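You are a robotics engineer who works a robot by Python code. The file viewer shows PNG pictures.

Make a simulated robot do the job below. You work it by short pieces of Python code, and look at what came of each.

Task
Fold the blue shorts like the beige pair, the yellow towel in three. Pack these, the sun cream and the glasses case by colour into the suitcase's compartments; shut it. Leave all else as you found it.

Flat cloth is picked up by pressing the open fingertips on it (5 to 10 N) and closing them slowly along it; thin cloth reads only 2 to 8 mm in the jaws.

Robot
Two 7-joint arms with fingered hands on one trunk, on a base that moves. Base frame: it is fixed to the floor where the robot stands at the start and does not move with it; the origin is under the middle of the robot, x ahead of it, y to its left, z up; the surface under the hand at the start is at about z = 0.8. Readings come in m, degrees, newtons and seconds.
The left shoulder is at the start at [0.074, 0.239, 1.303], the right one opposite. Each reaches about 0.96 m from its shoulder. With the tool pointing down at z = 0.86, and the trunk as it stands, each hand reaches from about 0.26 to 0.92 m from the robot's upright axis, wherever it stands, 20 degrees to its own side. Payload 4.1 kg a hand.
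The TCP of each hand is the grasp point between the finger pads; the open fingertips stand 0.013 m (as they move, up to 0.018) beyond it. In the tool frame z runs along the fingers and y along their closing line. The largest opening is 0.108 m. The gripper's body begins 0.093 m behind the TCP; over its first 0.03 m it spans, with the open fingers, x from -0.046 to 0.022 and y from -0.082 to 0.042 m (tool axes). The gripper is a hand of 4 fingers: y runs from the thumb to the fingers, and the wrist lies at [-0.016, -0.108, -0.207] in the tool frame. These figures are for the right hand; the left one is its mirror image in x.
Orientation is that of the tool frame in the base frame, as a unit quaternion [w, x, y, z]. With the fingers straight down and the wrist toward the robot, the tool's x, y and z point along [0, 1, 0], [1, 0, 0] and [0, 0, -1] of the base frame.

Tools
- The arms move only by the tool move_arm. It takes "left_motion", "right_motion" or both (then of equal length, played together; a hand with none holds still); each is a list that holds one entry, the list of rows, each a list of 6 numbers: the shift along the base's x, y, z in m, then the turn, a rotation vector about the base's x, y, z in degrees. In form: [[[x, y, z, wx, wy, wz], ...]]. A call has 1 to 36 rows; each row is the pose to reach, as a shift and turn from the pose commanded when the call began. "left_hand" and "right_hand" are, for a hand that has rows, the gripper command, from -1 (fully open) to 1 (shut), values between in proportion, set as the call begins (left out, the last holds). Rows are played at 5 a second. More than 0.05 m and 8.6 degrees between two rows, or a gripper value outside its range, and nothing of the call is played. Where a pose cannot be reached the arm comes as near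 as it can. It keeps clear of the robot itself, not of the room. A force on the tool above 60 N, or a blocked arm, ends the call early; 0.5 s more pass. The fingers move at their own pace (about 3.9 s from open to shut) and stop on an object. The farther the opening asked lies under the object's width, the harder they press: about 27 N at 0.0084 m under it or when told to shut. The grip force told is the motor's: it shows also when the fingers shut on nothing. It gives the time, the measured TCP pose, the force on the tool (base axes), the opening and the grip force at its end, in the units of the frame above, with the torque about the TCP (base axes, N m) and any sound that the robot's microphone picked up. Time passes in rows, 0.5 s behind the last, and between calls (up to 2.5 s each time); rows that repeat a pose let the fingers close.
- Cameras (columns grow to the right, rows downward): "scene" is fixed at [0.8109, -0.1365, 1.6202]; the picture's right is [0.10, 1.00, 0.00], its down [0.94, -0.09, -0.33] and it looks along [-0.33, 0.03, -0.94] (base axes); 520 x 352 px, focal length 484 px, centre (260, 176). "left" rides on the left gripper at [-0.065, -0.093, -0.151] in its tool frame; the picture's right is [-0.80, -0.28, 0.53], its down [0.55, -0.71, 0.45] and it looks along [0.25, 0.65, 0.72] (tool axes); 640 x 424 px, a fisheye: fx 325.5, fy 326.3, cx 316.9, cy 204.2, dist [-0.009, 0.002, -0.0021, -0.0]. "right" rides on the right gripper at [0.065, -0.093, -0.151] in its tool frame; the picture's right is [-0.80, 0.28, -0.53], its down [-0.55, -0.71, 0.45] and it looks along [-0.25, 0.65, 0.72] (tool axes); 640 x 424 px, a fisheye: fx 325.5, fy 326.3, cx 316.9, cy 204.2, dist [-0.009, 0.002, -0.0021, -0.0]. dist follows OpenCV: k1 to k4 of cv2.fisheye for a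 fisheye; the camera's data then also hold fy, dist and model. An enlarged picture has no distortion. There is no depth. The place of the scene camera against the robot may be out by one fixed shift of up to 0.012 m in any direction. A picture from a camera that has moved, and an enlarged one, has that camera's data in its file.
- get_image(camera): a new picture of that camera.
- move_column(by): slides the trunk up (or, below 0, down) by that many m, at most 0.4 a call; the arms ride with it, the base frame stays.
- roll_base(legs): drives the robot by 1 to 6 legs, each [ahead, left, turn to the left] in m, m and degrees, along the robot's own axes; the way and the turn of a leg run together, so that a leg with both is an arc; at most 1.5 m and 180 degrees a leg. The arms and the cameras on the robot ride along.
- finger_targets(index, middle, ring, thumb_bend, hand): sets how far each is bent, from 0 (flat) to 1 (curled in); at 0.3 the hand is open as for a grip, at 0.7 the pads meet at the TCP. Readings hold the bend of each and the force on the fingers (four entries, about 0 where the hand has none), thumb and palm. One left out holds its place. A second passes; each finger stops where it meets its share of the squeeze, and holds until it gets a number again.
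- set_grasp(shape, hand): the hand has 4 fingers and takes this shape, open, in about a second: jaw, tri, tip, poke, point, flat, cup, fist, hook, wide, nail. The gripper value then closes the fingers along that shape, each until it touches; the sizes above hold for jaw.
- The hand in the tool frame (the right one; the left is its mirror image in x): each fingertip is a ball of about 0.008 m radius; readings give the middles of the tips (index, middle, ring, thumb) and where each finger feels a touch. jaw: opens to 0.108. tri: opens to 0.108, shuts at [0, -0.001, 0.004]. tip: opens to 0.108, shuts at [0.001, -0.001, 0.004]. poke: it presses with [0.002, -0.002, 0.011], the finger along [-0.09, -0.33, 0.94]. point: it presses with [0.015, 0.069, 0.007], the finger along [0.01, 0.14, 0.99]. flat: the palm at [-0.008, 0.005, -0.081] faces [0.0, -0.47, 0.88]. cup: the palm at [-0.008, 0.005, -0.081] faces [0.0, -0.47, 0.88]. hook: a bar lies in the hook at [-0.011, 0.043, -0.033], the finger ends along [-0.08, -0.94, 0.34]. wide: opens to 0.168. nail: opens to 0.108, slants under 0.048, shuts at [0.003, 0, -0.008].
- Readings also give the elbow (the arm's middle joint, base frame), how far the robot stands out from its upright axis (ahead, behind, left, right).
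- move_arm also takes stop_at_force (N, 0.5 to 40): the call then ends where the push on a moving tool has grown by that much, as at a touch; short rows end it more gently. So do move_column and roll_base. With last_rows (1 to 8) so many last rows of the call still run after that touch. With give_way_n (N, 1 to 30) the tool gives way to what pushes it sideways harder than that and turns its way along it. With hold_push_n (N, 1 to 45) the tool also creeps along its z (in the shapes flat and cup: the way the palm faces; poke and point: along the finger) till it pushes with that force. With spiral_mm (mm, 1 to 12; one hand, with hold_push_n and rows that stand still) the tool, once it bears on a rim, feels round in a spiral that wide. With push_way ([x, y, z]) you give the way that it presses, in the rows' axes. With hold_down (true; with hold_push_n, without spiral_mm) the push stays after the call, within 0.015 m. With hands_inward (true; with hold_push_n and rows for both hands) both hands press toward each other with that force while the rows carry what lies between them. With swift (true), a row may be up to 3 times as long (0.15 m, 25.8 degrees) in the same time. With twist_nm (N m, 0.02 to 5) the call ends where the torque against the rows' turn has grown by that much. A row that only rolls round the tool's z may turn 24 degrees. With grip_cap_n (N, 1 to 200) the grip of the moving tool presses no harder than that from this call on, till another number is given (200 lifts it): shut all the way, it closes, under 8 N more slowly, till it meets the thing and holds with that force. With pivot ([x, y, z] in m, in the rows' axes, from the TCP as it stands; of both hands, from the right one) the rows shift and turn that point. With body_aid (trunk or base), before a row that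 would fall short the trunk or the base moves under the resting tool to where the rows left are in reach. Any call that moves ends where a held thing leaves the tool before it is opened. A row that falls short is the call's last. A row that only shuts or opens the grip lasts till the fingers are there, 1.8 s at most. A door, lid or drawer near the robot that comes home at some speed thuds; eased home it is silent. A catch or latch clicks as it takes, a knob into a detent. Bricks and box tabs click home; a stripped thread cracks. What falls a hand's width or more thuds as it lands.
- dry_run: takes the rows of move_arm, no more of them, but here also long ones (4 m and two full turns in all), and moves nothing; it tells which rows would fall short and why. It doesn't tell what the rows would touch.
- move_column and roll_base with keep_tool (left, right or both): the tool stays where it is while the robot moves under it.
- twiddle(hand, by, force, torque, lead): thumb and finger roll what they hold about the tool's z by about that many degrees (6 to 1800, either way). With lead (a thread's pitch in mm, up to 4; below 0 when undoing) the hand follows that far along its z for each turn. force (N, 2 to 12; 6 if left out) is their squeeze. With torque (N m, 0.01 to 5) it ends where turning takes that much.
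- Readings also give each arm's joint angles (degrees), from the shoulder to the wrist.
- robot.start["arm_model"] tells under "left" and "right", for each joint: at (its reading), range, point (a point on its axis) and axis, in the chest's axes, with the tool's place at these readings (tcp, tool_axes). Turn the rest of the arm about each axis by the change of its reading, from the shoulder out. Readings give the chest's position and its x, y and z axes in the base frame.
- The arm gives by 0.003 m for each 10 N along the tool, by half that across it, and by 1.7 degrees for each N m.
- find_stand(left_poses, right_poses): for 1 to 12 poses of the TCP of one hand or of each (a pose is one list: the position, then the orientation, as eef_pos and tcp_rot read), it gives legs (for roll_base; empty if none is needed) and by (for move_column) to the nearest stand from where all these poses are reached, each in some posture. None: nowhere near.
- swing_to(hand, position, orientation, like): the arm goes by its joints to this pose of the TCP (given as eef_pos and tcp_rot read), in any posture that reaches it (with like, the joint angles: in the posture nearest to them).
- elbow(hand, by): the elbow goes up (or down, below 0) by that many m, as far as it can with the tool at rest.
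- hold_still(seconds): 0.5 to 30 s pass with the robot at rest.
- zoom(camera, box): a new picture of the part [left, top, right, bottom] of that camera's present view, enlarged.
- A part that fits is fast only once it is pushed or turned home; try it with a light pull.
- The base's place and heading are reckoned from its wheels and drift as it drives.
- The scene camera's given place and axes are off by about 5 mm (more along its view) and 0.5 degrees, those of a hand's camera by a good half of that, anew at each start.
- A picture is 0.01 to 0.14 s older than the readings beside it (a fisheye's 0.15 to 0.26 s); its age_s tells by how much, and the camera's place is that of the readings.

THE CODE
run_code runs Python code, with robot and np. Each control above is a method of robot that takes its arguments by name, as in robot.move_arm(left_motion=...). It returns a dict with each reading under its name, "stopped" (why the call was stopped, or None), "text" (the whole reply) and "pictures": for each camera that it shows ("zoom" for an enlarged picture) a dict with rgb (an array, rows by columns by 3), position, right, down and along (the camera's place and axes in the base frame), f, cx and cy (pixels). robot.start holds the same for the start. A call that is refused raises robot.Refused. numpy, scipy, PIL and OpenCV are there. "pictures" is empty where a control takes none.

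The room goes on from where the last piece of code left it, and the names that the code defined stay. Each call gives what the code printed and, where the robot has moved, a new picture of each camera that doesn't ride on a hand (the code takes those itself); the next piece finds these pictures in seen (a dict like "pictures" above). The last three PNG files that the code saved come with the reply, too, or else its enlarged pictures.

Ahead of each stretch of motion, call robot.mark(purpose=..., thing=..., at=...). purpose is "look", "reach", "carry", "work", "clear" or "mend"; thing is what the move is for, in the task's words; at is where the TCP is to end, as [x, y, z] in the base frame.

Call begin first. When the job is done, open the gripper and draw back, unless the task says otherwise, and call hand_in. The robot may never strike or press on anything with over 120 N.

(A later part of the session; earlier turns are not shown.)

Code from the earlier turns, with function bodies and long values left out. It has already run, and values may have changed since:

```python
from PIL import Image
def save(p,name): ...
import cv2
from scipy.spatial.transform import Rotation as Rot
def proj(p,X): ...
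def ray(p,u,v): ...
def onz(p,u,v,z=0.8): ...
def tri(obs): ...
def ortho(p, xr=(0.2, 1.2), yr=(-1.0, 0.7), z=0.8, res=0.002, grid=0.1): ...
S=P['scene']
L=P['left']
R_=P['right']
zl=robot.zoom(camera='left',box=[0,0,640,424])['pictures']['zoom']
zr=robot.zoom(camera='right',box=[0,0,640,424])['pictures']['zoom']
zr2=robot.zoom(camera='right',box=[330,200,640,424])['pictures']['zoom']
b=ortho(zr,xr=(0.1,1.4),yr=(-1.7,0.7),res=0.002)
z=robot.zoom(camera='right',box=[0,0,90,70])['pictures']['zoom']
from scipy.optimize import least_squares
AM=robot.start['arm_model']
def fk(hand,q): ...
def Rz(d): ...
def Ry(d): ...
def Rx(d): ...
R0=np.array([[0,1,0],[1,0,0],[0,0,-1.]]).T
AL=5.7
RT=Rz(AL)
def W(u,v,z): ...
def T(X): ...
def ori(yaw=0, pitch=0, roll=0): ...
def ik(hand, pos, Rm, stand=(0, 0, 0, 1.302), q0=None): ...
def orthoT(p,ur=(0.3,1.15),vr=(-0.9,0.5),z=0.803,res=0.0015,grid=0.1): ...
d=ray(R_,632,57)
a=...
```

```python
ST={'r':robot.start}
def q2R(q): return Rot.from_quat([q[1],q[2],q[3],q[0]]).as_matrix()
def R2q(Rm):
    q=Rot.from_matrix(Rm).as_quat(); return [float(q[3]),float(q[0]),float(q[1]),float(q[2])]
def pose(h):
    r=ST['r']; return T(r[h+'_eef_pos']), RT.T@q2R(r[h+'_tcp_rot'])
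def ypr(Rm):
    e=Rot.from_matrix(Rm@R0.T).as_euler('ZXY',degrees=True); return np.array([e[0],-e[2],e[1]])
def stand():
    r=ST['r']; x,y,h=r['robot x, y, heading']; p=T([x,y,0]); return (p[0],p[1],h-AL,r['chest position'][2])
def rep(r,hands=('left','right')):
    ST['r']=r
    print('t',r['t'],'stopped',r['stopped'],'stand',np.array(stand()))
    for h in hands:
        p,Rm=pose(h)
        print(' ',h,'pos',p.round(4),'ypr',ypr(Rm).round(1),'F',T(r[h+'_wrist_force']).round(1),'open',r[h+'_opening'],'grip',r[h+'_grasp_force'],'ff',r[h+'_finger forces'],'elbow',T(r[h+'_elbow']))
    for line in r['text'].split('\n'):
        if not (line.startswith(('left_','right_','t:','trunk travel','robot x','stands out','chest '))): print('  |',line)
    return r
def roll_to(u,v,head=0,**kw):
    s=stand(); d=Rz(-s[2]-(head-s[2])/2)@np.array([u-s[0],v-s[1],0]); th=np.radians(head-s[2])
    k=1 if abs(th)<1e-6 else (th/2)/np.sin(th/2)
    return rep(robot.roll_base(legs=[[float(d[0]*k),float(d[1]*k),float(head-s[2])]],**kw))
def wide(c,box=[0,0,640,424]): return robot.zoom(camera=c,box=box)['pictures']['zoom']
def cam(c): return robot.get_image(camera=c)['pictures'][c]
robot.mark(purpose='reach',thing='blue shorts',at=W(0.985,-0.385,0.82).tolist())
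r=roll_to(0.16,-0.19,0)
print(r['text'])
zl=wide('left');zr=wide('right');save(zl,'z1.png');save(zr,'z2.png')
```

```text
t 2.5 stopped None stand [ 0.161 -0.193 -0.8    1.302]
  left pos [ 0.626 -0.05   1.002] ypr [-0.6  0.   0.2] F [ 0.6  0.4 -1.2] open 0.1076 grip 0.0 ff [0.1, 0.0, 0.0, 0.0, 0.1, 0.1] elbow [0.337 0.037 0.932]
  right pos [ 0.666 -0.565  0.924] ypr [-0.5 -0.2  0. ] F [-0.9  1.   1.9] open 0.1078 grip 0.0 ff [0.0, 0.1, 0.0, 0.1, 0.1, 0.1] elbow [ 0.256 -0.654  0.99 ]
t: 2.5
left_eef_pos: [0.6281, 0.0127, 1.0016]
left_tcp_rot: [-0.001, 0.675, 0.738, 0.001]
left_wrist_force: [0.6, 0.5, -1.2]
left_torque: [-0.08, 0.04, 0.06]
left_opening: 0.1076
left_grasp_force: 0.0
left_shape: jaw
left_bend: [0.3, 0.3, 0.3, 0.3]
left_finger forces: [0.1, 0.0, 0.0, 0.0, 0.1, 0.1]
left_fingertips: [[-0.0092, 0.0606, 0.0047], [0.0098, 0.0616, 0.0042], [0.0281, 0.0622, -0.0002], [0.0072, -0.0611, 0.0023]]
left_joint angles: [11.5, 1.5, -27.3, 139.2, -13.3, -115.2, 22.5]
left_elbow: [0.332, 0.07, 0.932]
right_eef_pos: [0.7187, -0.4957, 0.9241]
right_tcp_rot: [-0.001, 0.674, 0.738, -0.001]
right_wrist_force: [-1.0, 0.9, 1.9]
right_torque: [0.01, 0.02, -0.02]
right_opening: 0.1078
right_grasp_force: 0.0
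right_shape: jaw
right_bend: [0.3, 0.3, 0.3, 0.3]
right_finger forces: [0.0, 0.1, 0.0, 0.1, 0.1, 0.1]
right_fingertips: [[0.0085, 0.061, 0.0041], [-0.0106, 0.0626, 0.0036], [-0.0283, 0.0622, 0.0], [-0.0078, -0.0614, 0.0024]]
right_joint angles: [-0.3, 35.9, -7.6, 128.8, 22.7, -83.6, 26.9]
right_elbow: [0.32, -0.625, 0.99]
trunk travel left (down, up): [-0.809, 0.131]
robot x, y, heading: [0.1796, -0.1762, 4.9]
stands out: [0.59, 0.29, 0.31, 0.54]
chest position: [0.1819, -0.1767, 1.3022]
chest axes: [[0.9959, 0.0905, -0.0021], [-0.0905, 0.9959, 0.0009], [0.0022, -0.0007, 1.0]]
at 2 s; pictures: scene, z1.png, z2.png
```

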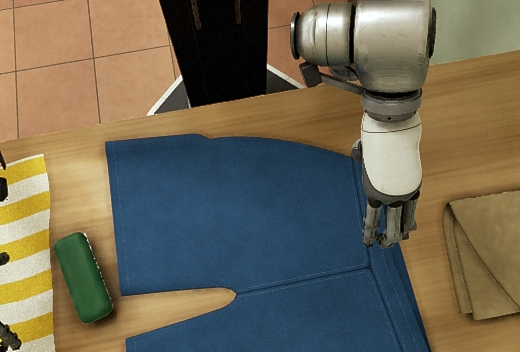

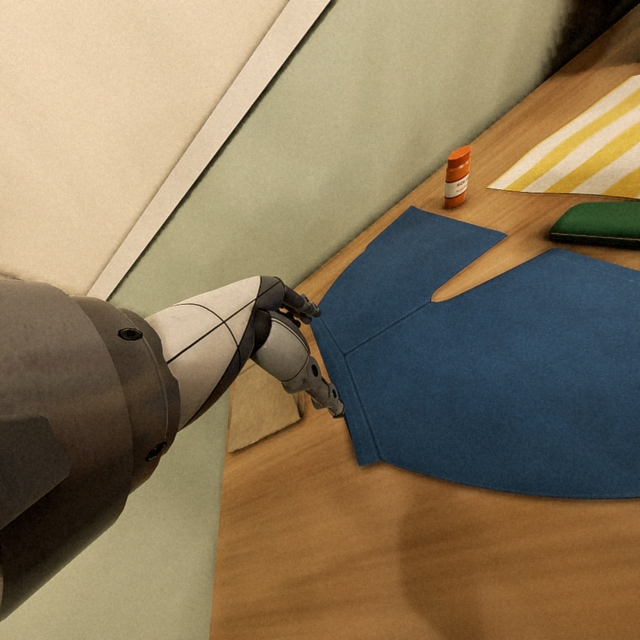

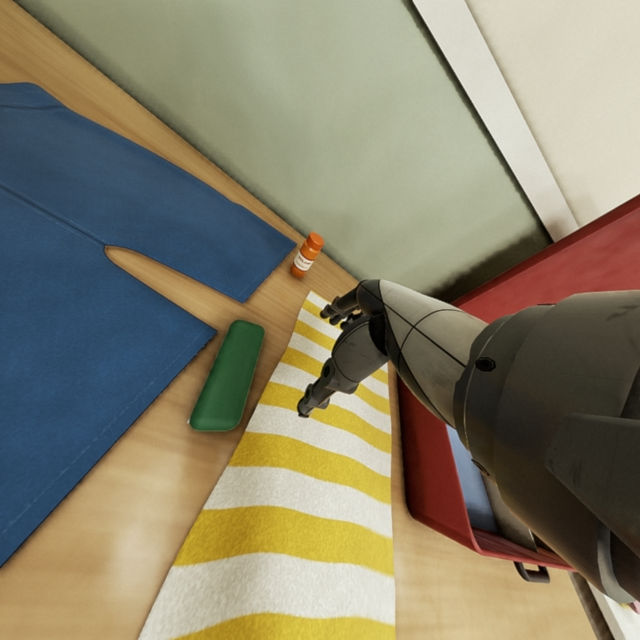

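```python
from scipy.interpolate import CubicSpline, PchipInterpolator
def gv(w): return float(np.clip(1-2*w/0.108,-1,1))
def ease(n,k=0.75):
    s=np.arange(1,n+1)/n
    return (1-k)*s+k*(0.5-0.5*np.cos(np.pi*s))
def build(paths,step=0.035,astep=6.5,n=None,lin=False,k=0.6,start=None):
    # paths: {hand:[(pos,R or None),...]} in the table frame, same count for both hands
    D={}
    for h,w in paths.items():
        p0,Rm0=pose(h) if (start is None or h not in start) else start[h]
        ps=[p0];Rs=[Rm0]
        for p,Rm in w:
            ps.append(np.array(p,float));Rs.append(Rs[-1] if Rm is None else Rm)
        D[h]=(np.array(ps),np.array([Rot.from_matrix(x@Rm0.T).as_rotvec(degrees=True) for x in Rs]))
    seg=np.max([np.maximum(np.linalg.norm(np.diff(p,axis=0),axis=1)/step,np.linalg.norm(np.diff(a,axis=0),axis=1)/astep) for p,a in D.values()],axis=0)+1e-3
    tt=np.r_[0,np.cumsum(seg)]
    N=n or max(1,int(np.ceil(tt[-1]*1.1)))
    while True:
        s=ease(N,k)*tt[-1]; out={}; ok=True
        for h,(p,a) in D.items():
            y=np.c_[p-p[0],a]
            z=np.stack([np.interp(s,tt,y[:,i]) for i in range(6)],1) if (lin or len(tt)==2) else PchipInterpolator(tt,y)(s)
            z=np.c_[z[:,:3]@RT.T,z[:,3:]@RT.T]
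            d=np.diff(np.vstack([np.zeros(6),z]),axis=0)
            if np.linalg.norm(d[:,:3],axis=1).max()>0.049 or np.linalg.norm(d[:,3:],axis=1).max()>8.4: ok=False
            out[h+'_motion']=[z.round(5).tolist()]
        if ok: break
        N+=1
    return out
def go(left=None,right=None,lw=None,rw=None,step=0.035,astep=6.5,n=None,lin=False,k=0.6,dry=False,hold=0,start=None,**kw):
    paths={h:w for h,w in (('left',left),('right',right)) if w}
    m=build(paths,step,astep,n,lin,k,start)
    for key in m:
        m[key][0]+= [m[key][0][-1]]*hold
    if dry:
        r=robot.dry_run(**m); print(len(list(m.values())[0][0]),'rows;',r['text']); return m
    if lw is not None: m['left_hand']=gv(lw)
    if rw is not None: m['right_hand']=gv(rw)
    return rep(robot.move_arm(**m,**kw),hands=list(paths))
Lp=[((0.74,-0.015,0.96),ori(8)),((0.875,-0.012,0.86),ori(15))]
Rp=[((0.74,-0.40,0.95),ori(0)),((0.98,-0.385,0.86),ori(3))]
m=go(Lp,Rp,dry=True)
```

```text
14 rows; every row is in reach
left fingertips at the last pose, as now bent (base frame): [[0.931, 0.089, 0.857], [0.926, 0.107, 0.857], [0.919, 0.124, 0.861], [0.812, 0.061, 0.858]]
right fingertips at the last pose, as now bent (base frame): [[1.072, -0.267, 0.857], [1.075, -0.286, 0.857], [1.078, -0.303, 0.861], [0.953, -0.301, 0.859]]
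at 2 s; pictures: scene
```

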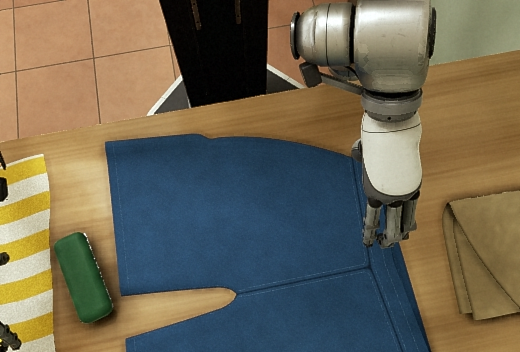

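```python
robot.mark(purpose='reach',thing='blue shorts',at=W(0.985,-0.385,0.82).tolist())
r=go(Lp,Rp,lw=0.048,rw=0.048)
print(r['left_fingertips'],r['right_fingertips'])
zl=wide('left');zr=wide('right');save(zl,'z1.png')
cl=cam('left');cr=cam('right');save(cl,'z2.png');save(cr,'z3.png')
```

```text
t 6.4 stopped None stand [ 0.161 -0.193 -0.8    1.302]
  left pos [ 0.875 -0.011  0.86 ] ypr [15.  -0.  -0.2] F [ 0.  -0.5  0.3] open 0.0482 grip 0.1 ff [0.0, 0.0, 0.0, 0.0, 0.0, 0.0] elbow [0.456 0.095 0.989]
  right pos [ 0.98  -0.384  0.861] ypr [ 3.1  0.2 -0.1] F [-1.1 -0.5 -0.9] open 0.0486 grip 0.0 ff [0.0, 0.0, 0.1, 0.0, 0.1, 0.0] elbow [ 0.536 -0.481  1.064]
  | left joints allow a turn about the tool's z of: [130.0, -100.0]
  | right joints allow a turn about the tool's z of: [60.0, -50.0]
[[-0.0075, 0.031, 0.0036], [0.0101, 0.0318, 0.0041], [0.0272, 0.0317, 0.0007], [0.0022, -0.0317, 0.0034]] [[0.0092, 0.0305, 0.0045], [-0.0099, 0.0323, 0.0035], [-0.0277, 0.0322, 0.0002], [-0.0026, -0.032, 0.003]]
at 6 s; pictures: scene, z1.png, z2.png, z3.png
```

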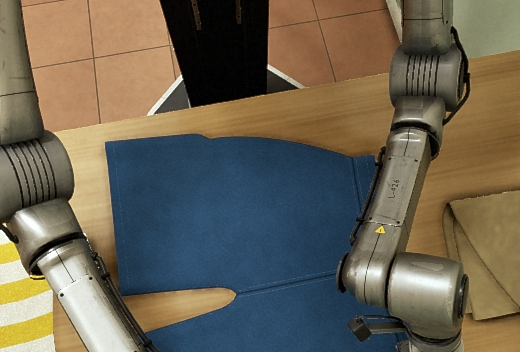

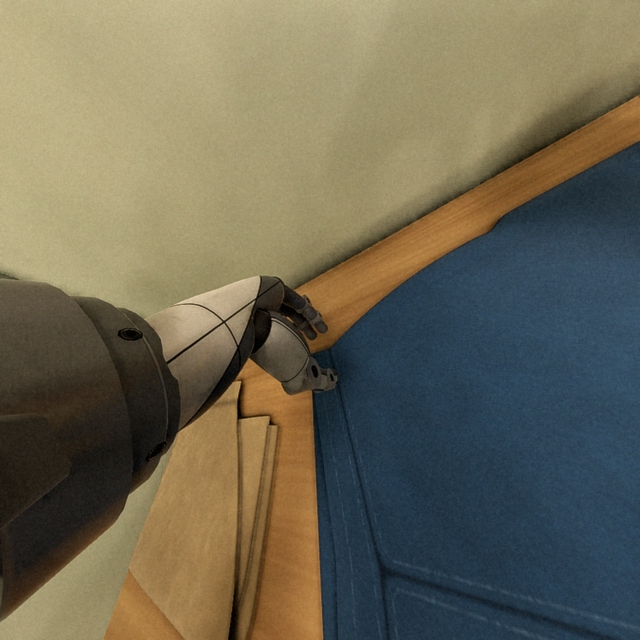

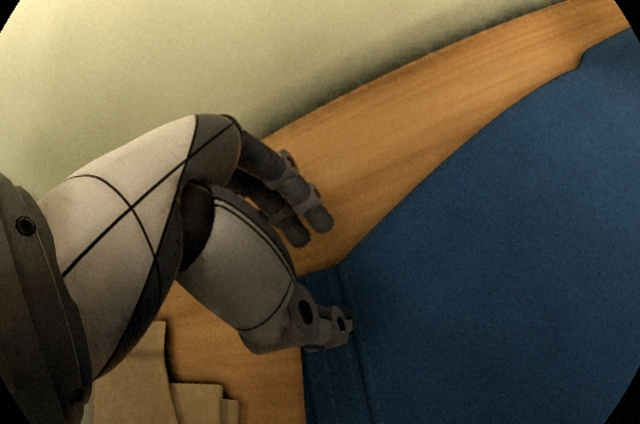

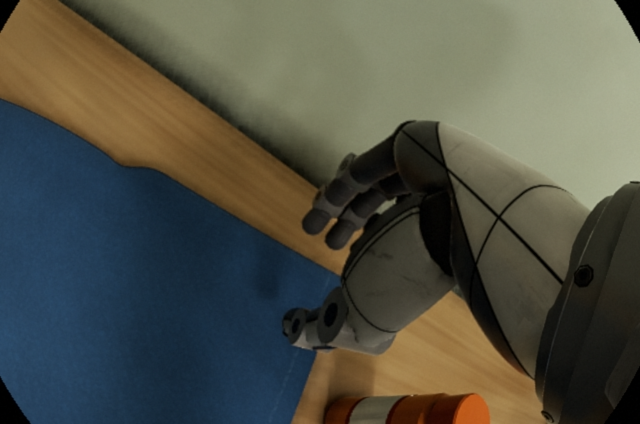

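```python
def tips(h,r=None):
    r=r or ST['r']; p,Rm=pose(h); return np.array([p+Rm@np.array(t) for t in r[h+'_fingertips']])
def mapT(p,ur,vr,z=0.805,res=0.0006,grid=0.05,pts=()):
    im=orthoT(p,ur,vr,z,res,grid)
    for q in pts:
        cv2.circle(im,(int((vr[1]-q[1])/res),int((ur[1]-q[0])/res)),int(0.008/res),(255,0,0),1)
    return im
def put(im,name): Image.fromarray(im).save(name)
put(mapT(zl,(0.55,1.1),(-0.3,0.5),res=0.0008,pts=tips('left')),'z1.png')
put(mapT(zr,(0.7,1.15),(-0.6,0.05),res=0.0007,pts=tips('right')),'z2.png')
z=robot.zoom(camera='left',box=[60,300,330,424])['pictures']['zoom']; save(z,'z3.png')
```

```text
at 6 s; pictures: z1.png, z2.png, z3.png
```

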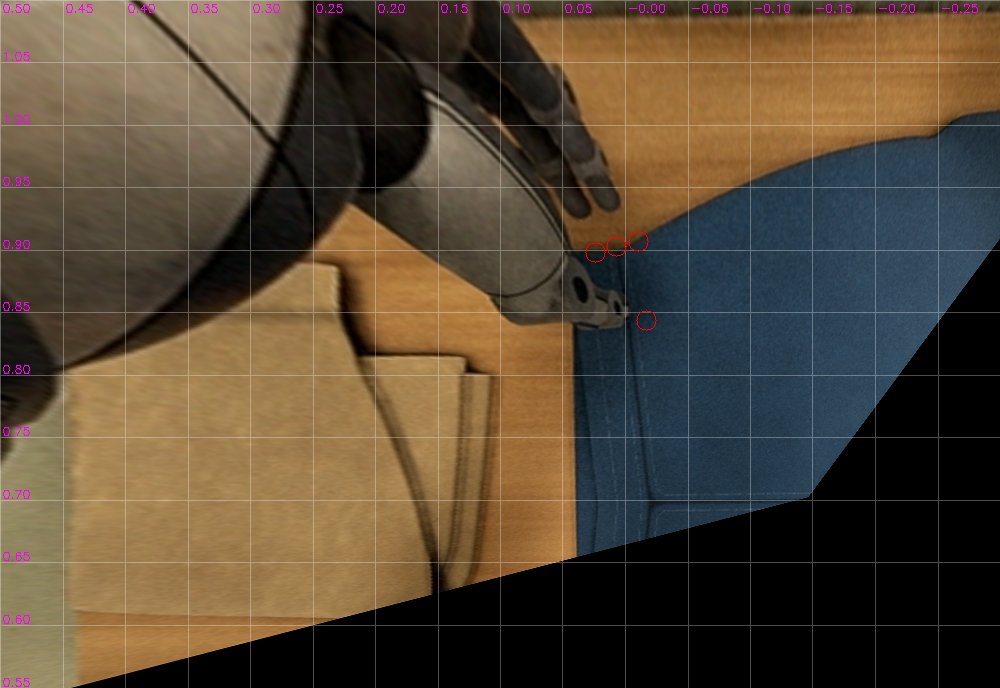

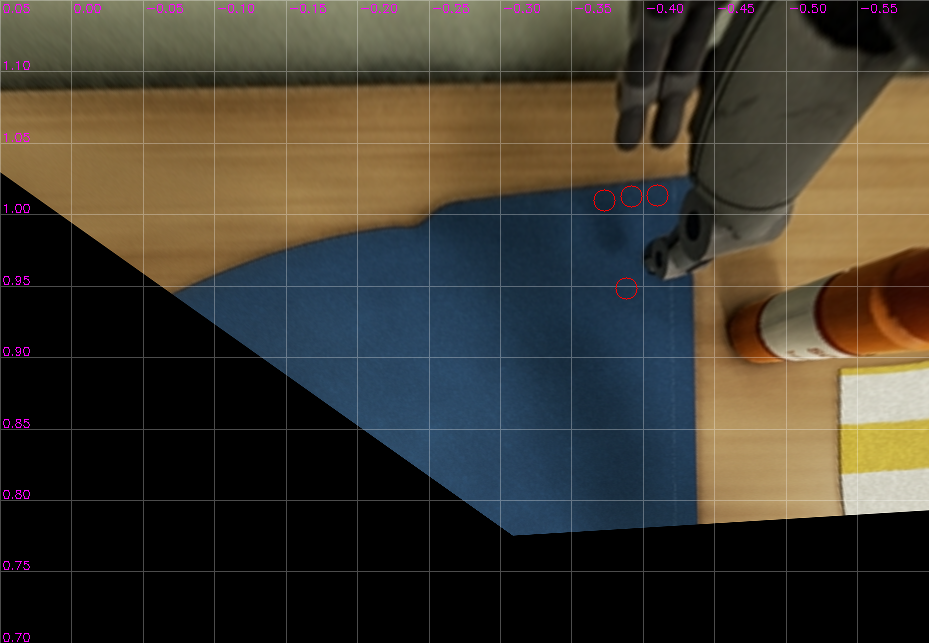

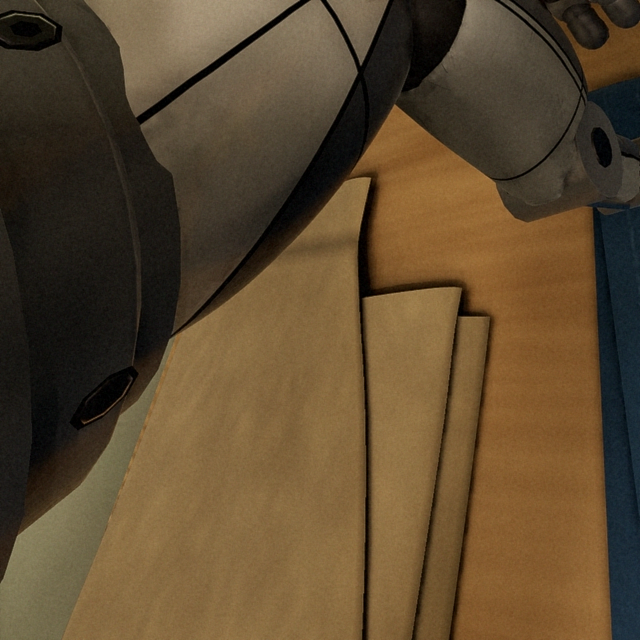

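```python
robot.mark(purpose='reach',thing='blue shorts',at=W(0.982,-0.385,0.815).tolist())
r=go([((0.868,-0.016,0.826),ori(15))],[((0.982,-0.385,0.826),ori(3))],step=0.012)
still=lambda n:[[[0,0,0,0,0,0]]*n]
r=rep(robot.move_arm(left_motion=still(7),right_motion=still(7),hold_push_n=7))
print(tips('left'),tips('right'))
cl=cam('left');cr=cam('right');save(cl,'z2.png');save(cr,'z3.png')
```

```text
t 7.8 stopped None stand [ 0.161 -0.193 -0.8    1.302]
  left pos [ 0.868 -0.016  0.826] ypr [15.   0.1  0.3] F [0.8 0.7 1.6] open 0.0482 grip 0.0 ff [0.0, 0.0, 0.0, 0.1, 0.1, 0.0] elbow [0.443 0.09  0.981]
  right pos [ 0.982 -0.385  0.826] ypr [ 3.1 -0.1 -0.1] F [ 0.2 -0.6  0.8] open 0.0486 grip 0.0 ff [0.0, 0.1, 0.0, 0.1, 0.0, 0.1] elbow [ 0.537 -0.469  1.064]
  | left joints allow a turn about the tool's z of: [120.0, -90.0]
  | right joints allow a turn about the tool's z of: [50.0, -40.0]
t 9.7 stopped None stand [ 0.161 -0.193 -0.8    1.302]
  left pos [ 0.868 -0.016  0.815] ypr [15.   0.5  0.2] F [-0.5  1.   7.8] open 0.0475 grip 0.0 ff [0.0, 0.1, 0.1, 0.1, 0.0, 0.0] elbow [0.441 0.089 0.979]
  right pos [ 0.982 -0.385  0.814] ypr [ 3.1 -0.  -0.2] F [ 0.7 -0.2  2. ] open 0.0486 grip 0.1 ff [0.1, 0.0, 0.1, 0.1, 0.0, 0.0] elbow [ 0.539 -0.463  1.065]
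  | left joints allow a turn about the tool's z of: [120.0, -90.0]
  | right joints allow a turn about the tool's z of: [50.0, -30.0]
[[ 0.9   -0.015  0.811]
 [ 0.895  0.001  0.81 ]
 [ 0.892  0.019  0.814]
 [ 0.837 -0.022  0.811]] [[ 1.012 -0.374  0.81 ]
 [ 1.013 -0.393  0.81 ]
 [ 1.015 -0.411  0.814]
 [ 0.95  -0.39   0.811]]
at 10 s; pictures: scene, z2.png, z3.png
```

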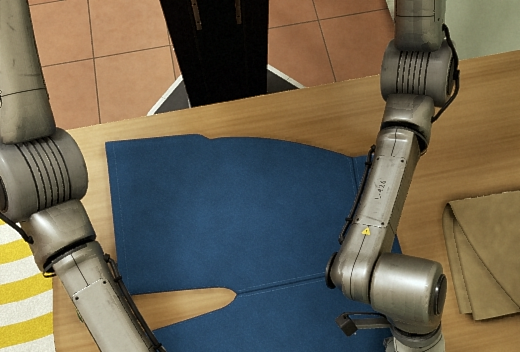

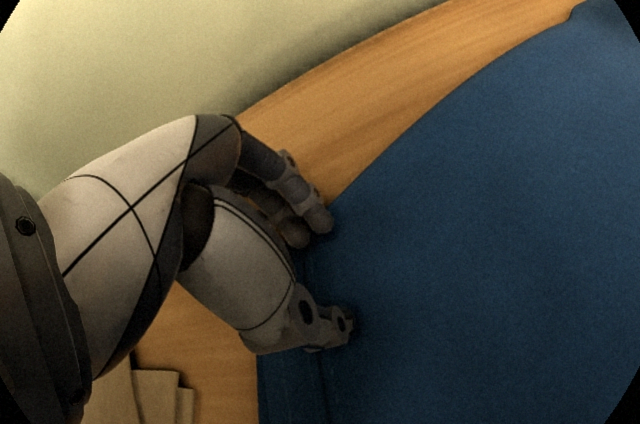

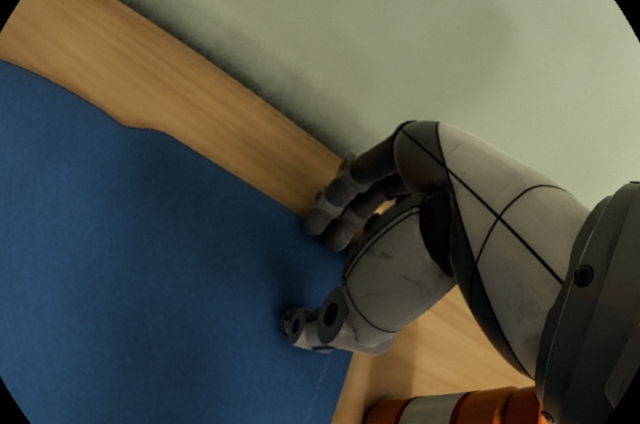

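```python
print(r['text'])
g=robot.get_image(camera='scene'); print(g['text'])
```

```text
t: 9.7
left_eef_pos: [0.8656, 0.0705, 0.8147]
left_tcp_rot: [0.001, 0.569, 0.823, 0.005]
left_wrist_force: [-0.6, 0.9, 7.8]
left_mean force: [0.4, 0.36, 2.44]
left_torque: [0.07, -0.33, -0.02]
left_opening: 0.0475
left_grasp_force: 0.0
left_shape: jaw
left_bend: [0.53, 0.53, 0.52, 0.52]
left_finger forces: [0.0, 0.1, 0.1, 0.1, 0.0, 0.0]
left_fingertips: [[-0.0075, 0.031, 0.0036], [0.0096, 0.0303, 0.0047], [0.0272, 0.0317, 0.0007], [0.0022, -0.0317, 0.0034]]
left_joint angles: [27.2, 11.4, -27.2, 79.4, -5.6, -72.1, 50.3]
left_elbow: [0.43, 0.132, 0.979]
right_eef_pos: [1.0152, -0.2858, 0.8142]
right_tcp_rot: [0.001, 0.651, 0.759, -0.001]
right_wrist_force: [0.7, -0.1, 2.0]
right_mean force: [0.65, -0.28, 1.03]
right_torque: [0.0, 0.07, 0.03]
right_opening: 0.0486
right_grasp_force: 0.1
right_shape: jaw
right_bend: [0.53, 0.53, 0.52, 0.52]
right_finger forces: [0.1, 0.0, 0.1, 0.1, 0.0, 0.0]
right_fingertips: [[0.0092, 0.0305, 0.0045], [-0.0099, 0.0308, 0.0042], [-0.0277, 0.0322, 0.0002], [-0.0026, -0.032, 0.003]]
right_joint angles: [46.4, 12.9, -29.5, 47.9, 17.8, -50.1, 26.8]
right_elbow: [0.582, -0.407, 1.065]
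left joints allow a turn about the tool's z of: [120.0, -90.0]
right joints allow a turn about the tool's z of: [50.0, -30.0]
trunk travel left (down, up): [-0.809, 0.131]
robot x, y, heading: [0.1795, -0.1761, 4.9]
stands out: [0.89, 0.29, 0.36, 0.35]
chest position: [0.1833, -0.1756, 1.3025]
chest axes: [[0.9959, 0.0905, -0.0033], [-0.0905, 0.9959, 0.0002], [0.0033, 0.0001, 1.0]]
taken
at 10 s; pictures: none, as the robot has not moved
```

```python
robot.mark(purpose='work',thing='blue shorts',at=W(0.982,-0.385,0.812).tolist())
r=rep(robot.move_arm(right_motion=still(3),hold_push_n=7))
if T(r['right_wrist_force'])[2]>4.5:
    r=rep(robot.move_arm(left_motion=still(10),right_motion=still(10),left_hand=1,right_hand=1,hold_push_n=7))
    print(tips('left'),tips('right'))
cl=cam('left');cr=cam('right');save(cl,'z2.png');save(cr,'z3.png')
```

```text
t 10.8 stopped None stand [ 0.161 -0.193 -0.8    1.302]
  left pos [ 0.868 -0.016  0.815] ypr [15.   0.5  0.3] F [-0.7  1.6  7.5] open 0.0481 grip 0.0 ff [0.0, 0.1, 0.0, 0.0, 0.0, 0.0] elbow [0.442 0.089 0.979]
  right pos [ 0.982 -0.385  0.814] ypr [ 3.1 -0.  -0.2] F [-0.6 -0.3  6.5] open 0.0482 grip 0.1 ff [0.0, 0.0, 0.0, 0.1, 0.0, 0.1] elbow [ 0.54  -0.462  1.066]
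  | right joints allow a turn about the tool's z of: [50.0, -30.0]
t 15.7 stopped None stand [ 0.161 -0.193 -0.8    1.302]
  left pos [ 0.868 -0.016  0.816] ypr [15.   0.2  0.1] F [-0.6 -1.3  6.3] open 0.0 grip 26.7 ff [0.0, 0.1, 0.0, 0.0, 0.0, 0.1] elbow [0.443 0.087 0.98 ]
  right pos [ 0.982 -0.384  0.815] ypr [ 3.1  0.1 -0.2] F [1.4 0.7 7.6] open 0.0 grip 26.4 ff [0.1, 0.1, 0.1, 0.1, 0.0, 0.0] elbow [ 0.539 -0.462  1.065]
  | left joints allow a turn about the tool's z of: [120.0, -90.0]
  | right joints allow a turn about the tool's z of: [50.0, -30.0]
[[ 0.873 -0.024  0.81 ]
 [ 0.869 -0.005  0.811]
 [ 0.861  0.011  0.816]
 [ 0.856 -0.02   0.812]] [[ 0.983 -0.376  0.81 ]
 [ 0.985 -0.394  0.81 ]
 [ 0.984 -0.411  0.814]
 [ 0.968 -0.385  0.812]]
at 16 s; pictures: scene, z2.png, z3.png
```

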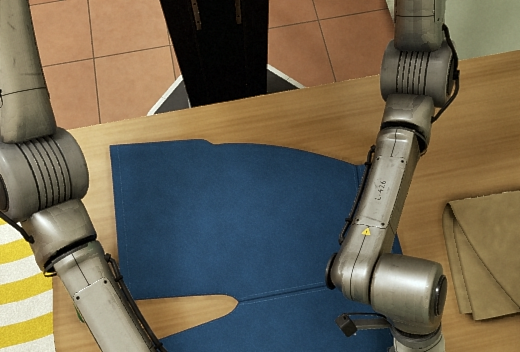

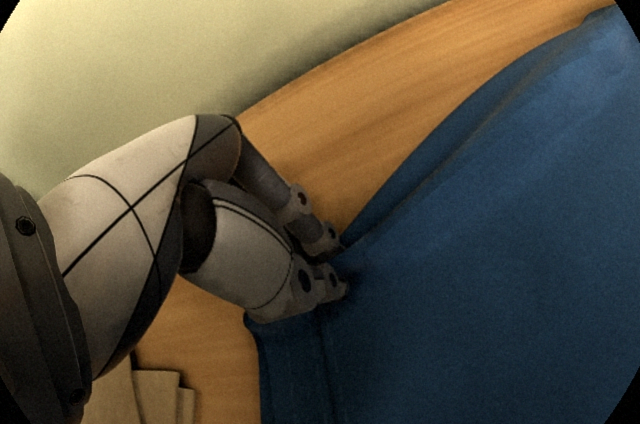

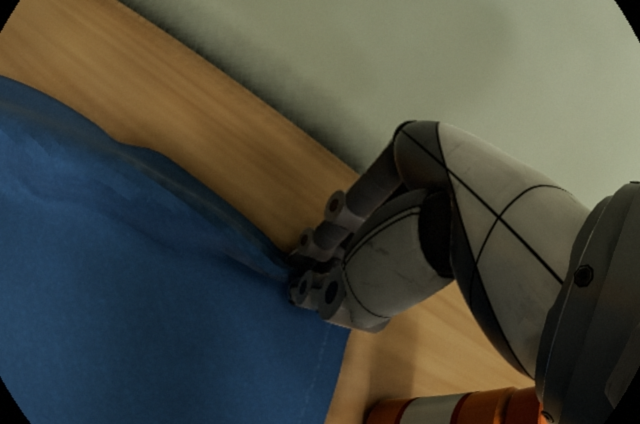

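```python
z1=robot.zoom(camera='left',box=[230,170,430,370])['pictures']['zoom']
z2=robot.zoom(camera='right',box=[200,170,400,370])['pictures']['zoom']
put(np.hstack([z1['rgb'],z2['rgb']]).astype(np.uint8),'z1.png')
put(mapT(cam('scene'),(0.33,0.85),(-0.55,0.15),res=0.0008),'z2.png')
```

```text
at 16 s; pictures: z1.png, z2.png
```

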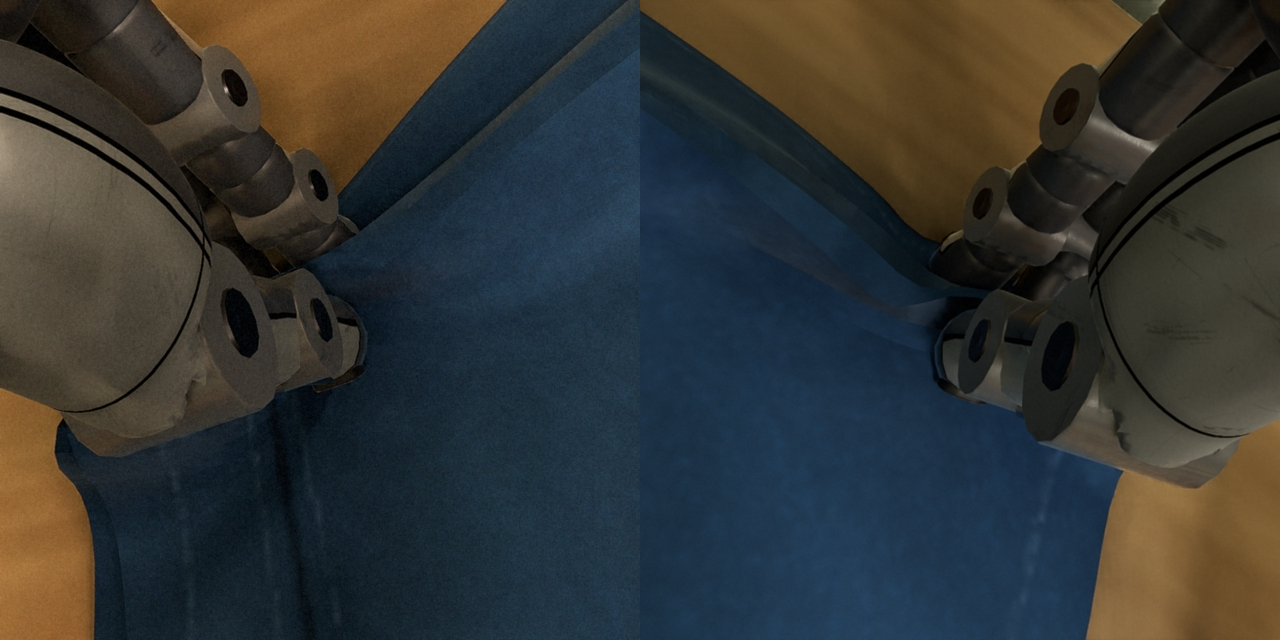

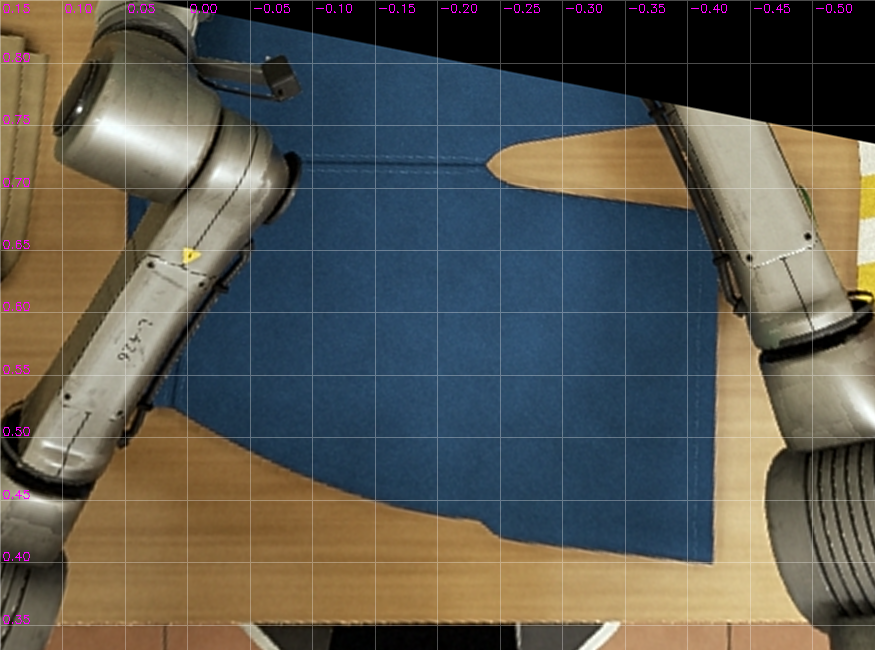

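```python
robot.mark(purpose='work',thing='blue shorts',at=W(0.46,-0.374,0.83).tolist())
Lp=[((0.848,-0.016,0.865),ori(11)),((0.79,-0.015,0.918),ori(5)),((0.715,-0.013,0.943),ori(0))]
Rp=[((0.945,-0.384,0.90),ori(2)),((0.84,-0.382,1.0),ori(1)),((0.71,-0.379,1.048),ori(0))]
r=go(Lp,Rp,step=0.025)
zl=wide('left');zr=wide('right');save(zl,'z1.png');save(zr,'z2.png')
```

```text
t 19.8 stopped None stand [ 0.161 -0.193 -0.8    1.302]
  left pos [ 0.714 -0.012  0.939] ypr [ 0.2 -0.  -0.2] F [ 0.2 -1.7 -1.3] open 0.0 grip 27.5 ff [0.0, 0.0, 0.0, 0.0, 0.1, 0.1] elbow [0.369 0.166 0.963]
  right pos [ 0.709 -0.38   1.045] ypr [-0.2  0.1  0.4] F [ 0.8  0.2 -0.8] open 0.0 grip 27.1 ff [0.1, 0.1, 0.1, 0.0, 0.1, 0.0] elbow [ 0.434 -0.537  0.991]
  | left joints allow a turn about the tool's z of: [260.0, -60.0]
  | right joints allow a turn about the tool's z of: [0.0, -260.0]
at 20 s; pictures: scene, z1.png, z2.png
```

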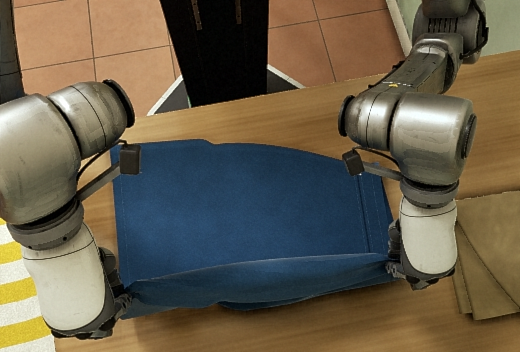

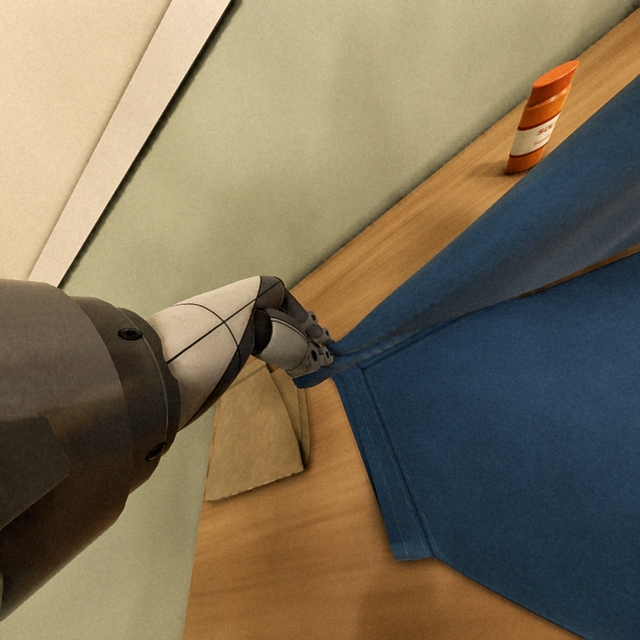

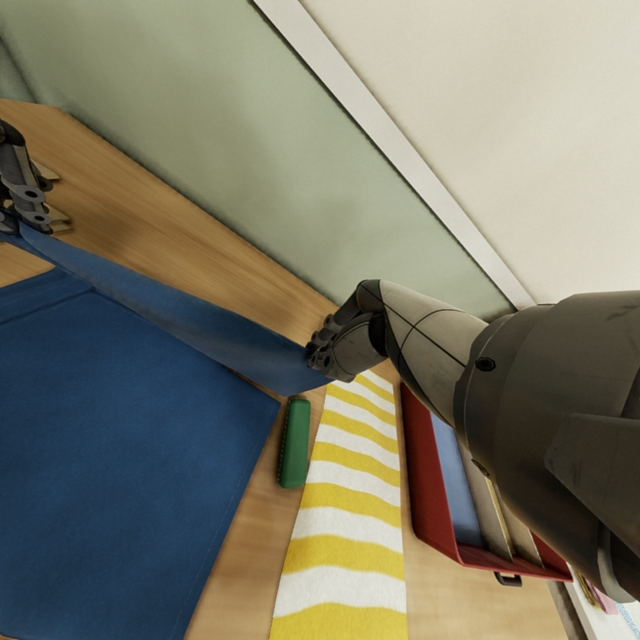

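```python
print(r['right_joint angles'],r['left_joint angles'])
zr_top=zr
z=robot.zoom(camera='right',box=[400,330,640,424])['pictures']['zoom']; save(z,'z1.png'); zs1=z
z=robot.zoom(camera='scene',box=[100,210,420,352])['pictures']['zoom']; save(z,'z2.png')
put(mapT(zr,(0.3,1.15),(-1.6,-0.2),z=0.803,res=0.0013,grid=0.1),'z3.png')
Lp=[((0.655,-0.012,0.92),ori(-4)),((0.603,-0.011,0.872),ori(-9)),((0.582,-0.010,0.838),ori(-12))]
Rp=[((0.595,-0.377,1.0),ori(-1)),((0.505,-0.375,0.905),ori(-2)),((0.466,-0.374,0.84),ori(-3))]
m=go(Lp,Rp,step=0.025,dry=True)
```

```text
[26.4, 20.0, -23.1, 133.0, 11.7, -114.5, 39.2] [15.7, 21.8, -29.2, 125.0, 4.6, -96.5, 40.3]
15 rows; right hand would fall short: row 5, 6, 7, 8, 9, 10, 11, 12, 13, 14, 15 (row 5: joint 4, 6 at its end (1 is at the shoulder); short by 0.018 m and 0.0 degrees; another posture of the arm reaches the last pose; with body_aid the robot looks for a place from which the rows are in reach)
left fingertips at the last pose, as now bent (base frame): [[0.583, 0.038, 0.833], [0.586, 0.057, 0.833], [0.583, 0.074, 0.838], [0.569, 0.047, 0.834]]
right fingertips at the last pose, as now bent (base frame): [[0.501, -0.317, 0.836], [0.503, -0.336, 0.835], [0.502, -0.353, 0.839], [0.487, -0.327, 0.837]]
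at 21 s; pictures: scene, z1.png, z2.png, z3.png
```

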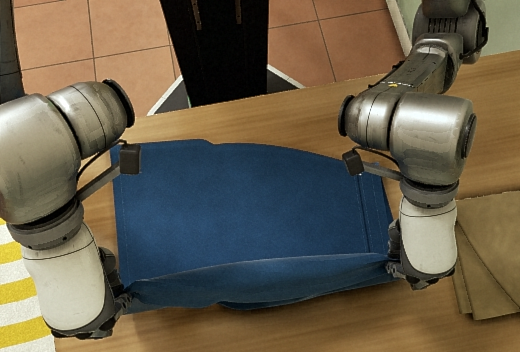

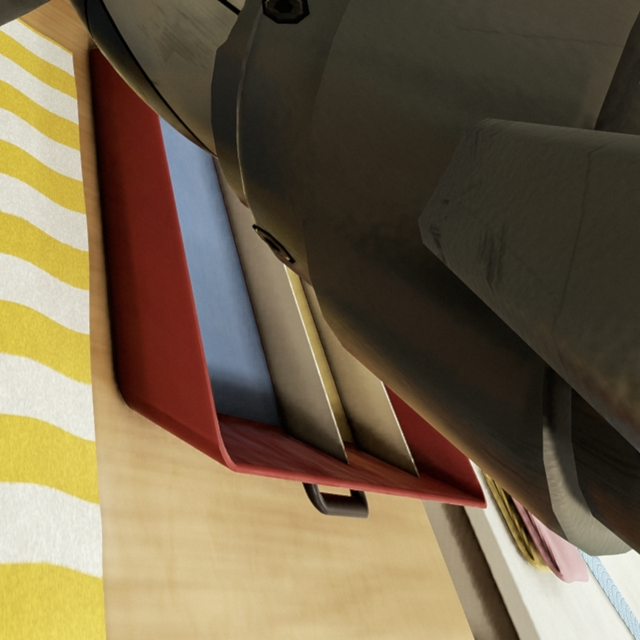

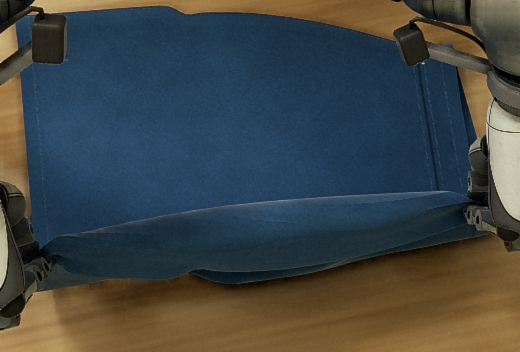

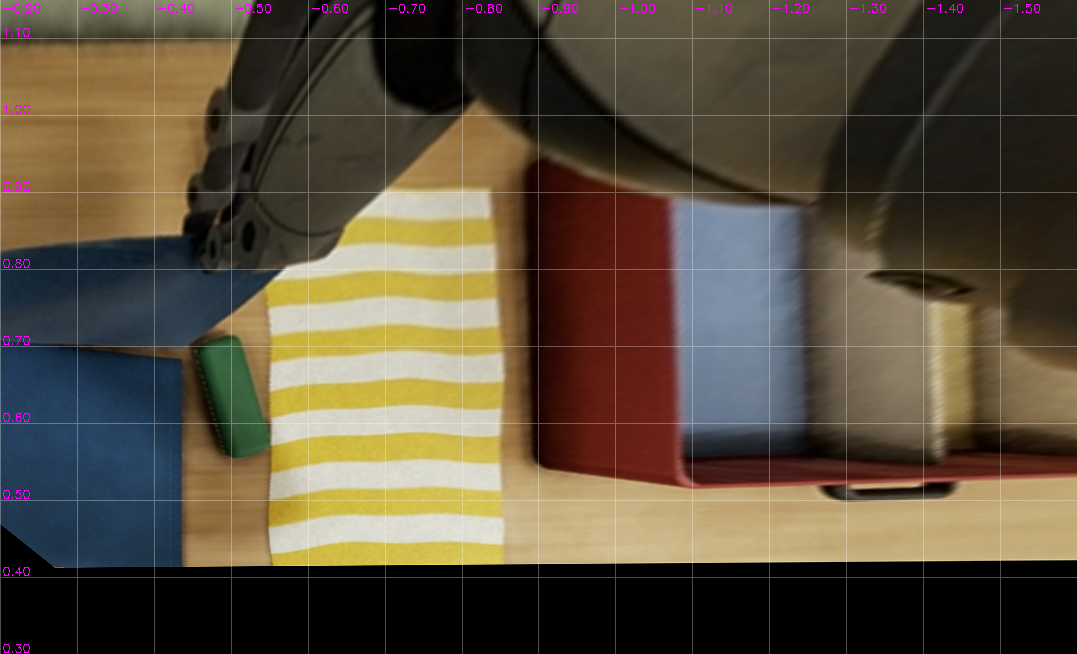

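```python
robot.mark(purpose='work',thing='blue shorts',at=W(0.466,-0.374,0.83).tolist())
for su in [0.06,0.03,0.0]:
    st=(su,-0.19,0,1.302); out=[]
    for hand,(pos,Rm) in [('right',x) for x in [pose('right')]+Rp+[((0.39,-0.374,0.83),ori())]]+[('left',x) for x in Lp]:
        q,e,a,pts=ik(hand,pos,Rm,st,q0=np.array(ST['r'][hand+'_joint angles']))
        out.append((round(float(e),3),round(float(q[3])),round(float(q[5]))))
    print(su,out)
r=roll_to(0.02,-0.19,0,keep_tool='both')
m=go(Lp,Rp,step=0.025,dry=True)
```

```text
0.06 [(0.0, 114, -103), (0.0, 132, -108), (0.0, 136, -95), (0.0, 131, -83), (0.0, 136, -77), (0.0, 115, -89), (0.0, 119, -82), (0.0, 118, -76)]
0.03 [(0.0, 107, -100), (0.0, 126, -106), (0.0, 131, -94), (0.0, 128, -83), (0.0, 134, -79), (0.0, 110, -87), (0.0, 114, -80), (0.0, 114, -75)]
0.0 [(0.0, 101, -97), (0.0, 121, -103), (0.0, 127, -93), (0.0, 124, -83), (0.0, 131, -79), (0.0, 104, -85), (0.0, 109, -79), (0.0, 109, -73)]
t 25.3 stopped None stand [ 0.022 -0.193  0.3    1.302]
  left pos [ 0.715 -0.015  0.938] ypr [-0.1 -0.  -0.2] F [-1.  -0.1 -0.9] open 0.0 grip 26.5 ff [0.0, 0.0, 0.0, 0.0, 0.0, 0.1] elbow [0.325 0.139 1.008]
  right pos [ 0.709 -0.382  1.044] ypr [-0.  -0.3  0.3] F [ 0.4 -0.3 -0.1] open 0.0 grip 26.9 ff [0.1, 0.0, 0.0, 0.1, 0.0, 0.1] elbow [ 0.363 -0.524  1.041]
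15 rows; every row is in reach
left fingertips at the last pose, as now bent (base frame): [[0.583, 0.038, 0.834], [0.586, 0.058, 0.835], [0.583, 0.074, 0.839], [0.57, 0.048, 0.835]]
right fingertips at the last pose, as now bent (base frame): [[0.501, -0.317, 0.836], [0.503, -0.336, 0.835], [0.502, -0.353, 0.839], [0.487, -0.326, 0.837]]
at 25 s; pictures: scene
```

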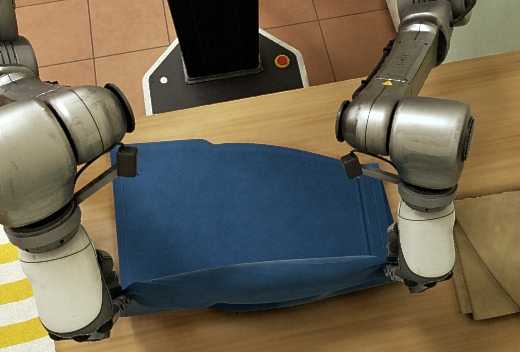

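```python
r=go(Lp,Rp,step=0.025)
zl=wide('left');zr=wide('right');save(zl,'z1.png');save(zr,'z2.png')
put(mapT(cam('scene'),(0.33,0.85),(-0.55,0.15),res=0.0008),'z3.png')
```

```text
t 29.0 stopped None stand [ 0.022 -0.193  0.3    1.302]
  left pos [ 0.582 -0.009  0.838] ypr [-11.7  -0.    0.2] F [ 0.9 -0.8 -1.2] open 0.0 grip 27.2 ff [0.0, 0.1, 0.1, 0.0, 0.0, 0.0] elbow [0.189 0.183 0.956]
  right pos [ 0.466 -0.374  0.84 ] ypr [-2.9  0.1 -0.1] F [ 0.5 -0.9  0.2] open 0.0 grip 27.1 ff [0.0, 0.0, 0.0, 0.1, 0.1, 0.0] elbow [ 0.082 -0.55   0.938]
  | left joints allow a turn about the tool's z of: [240.0, -80.0]
  | right joints allow a turn about the tool's z of: [70.0, -320.0]
at 29 s; pictures: scene, z1.png, z2.png, z3.png
```

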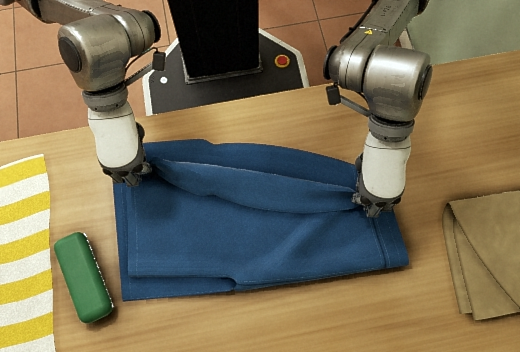

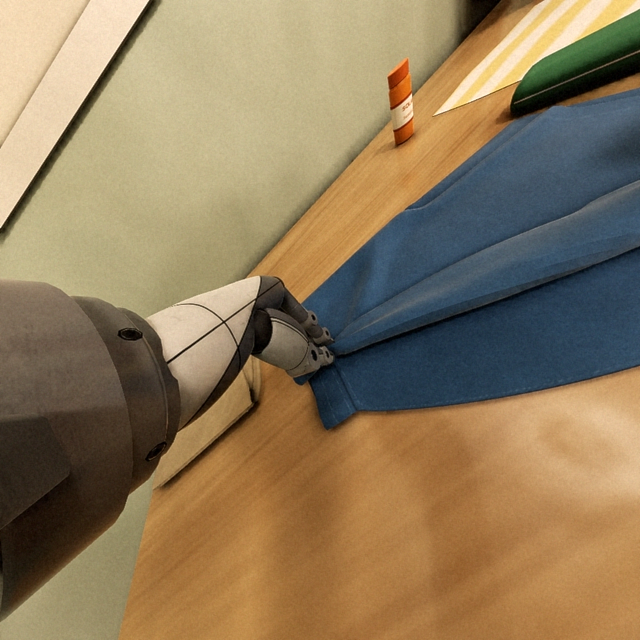

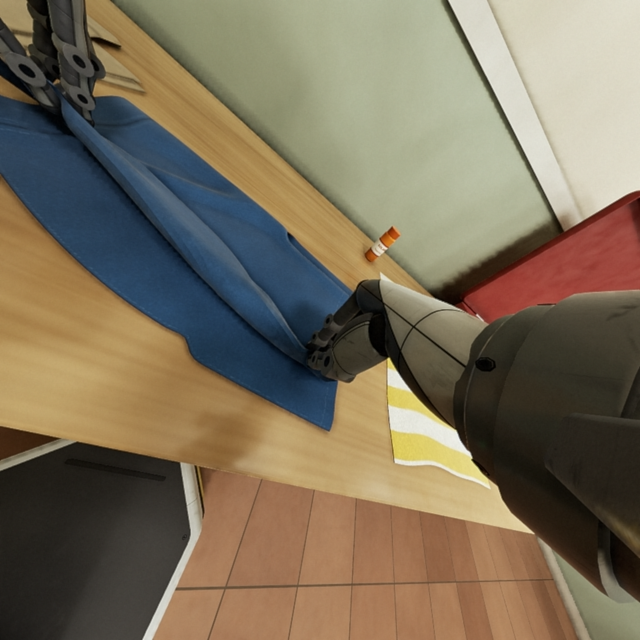

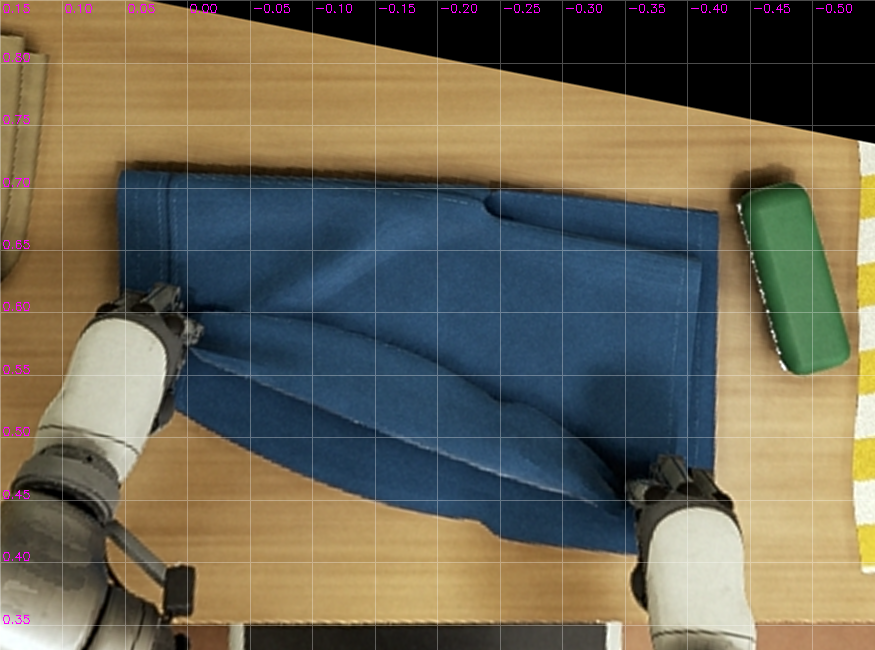

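```python
robot.mark(purpose='mend',thing='blue shorts',at=W(0.499,-0.383,0.835).tolist())
Lp=[((0.625,-0.012,0.885),ori(-7)),((0.70,-0.016,0.93),ori(-3)),((0.635,-0.017,0.885),ori(-8)),((0.603,-0.017,0.834),ori(-12))]
Rp=[((0.555,-0.379,0.945),ori(-2)),((0.705,-0.384,1.035),ori(-1)),((0.575,-0.384,0.945),ori(-2)),((0.499,-0.384,0.834),ori(-3))]
m=go(Lp,Rp,step=0.03,dry=True)
r=go(Lp,Rp,step=0.03)
put(mapT(cam('scene'),(0.33,0.85),(-0.55,0.15),res=0.0008),'z3.png')
```

```text
23 rows; every row is in reach
left fingertips at the last pose, as now bent (base frame): [[0.605, 0.033, 0.829], [0.608, 0.053, 0.83], [0.605, 0.069, 0.834], [0.592, 0.043, 0.83]]
right fingertips at the last pose, as now bent (base frame): [[0.535, -0.323, 0.83], [0.538, -0.342, 0.829], [0.536, -0.359, 0.833], [0.521, -0.333, 0.831]]
t 34.3 stopped None stand [ 0.022 -0.193  0.3    1.302]
  left pos [ 0.603 -0.017  0.834] ypr [-12.2  -0.2  -0.1] F [ 0.3 -0.8 -0.5] open 0.0 grip 26.6 ff [0.0, 0.0, 0.0, 0.1, 0.0, 0.0] elbow [0.208 0.175 0.959]
  right pos [ 0.498 -0.384  0.834] ypr [-3.2 -0.2  0. ] F [-0.4 -0.3  0.9] open 0.0 grip 26.7 ff [0.0, 0.1, 0.0, 0.0, 0.0, 0.0] elbow [ 0.107 -0.549  0.938]
  | left joints allow a turn about the tool's z of: [230.0, -80.0]
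  | right joints allow a turn about the tool's z of: [70.0, -310.0]
at 34 s; pictures: scene, z3.png
```

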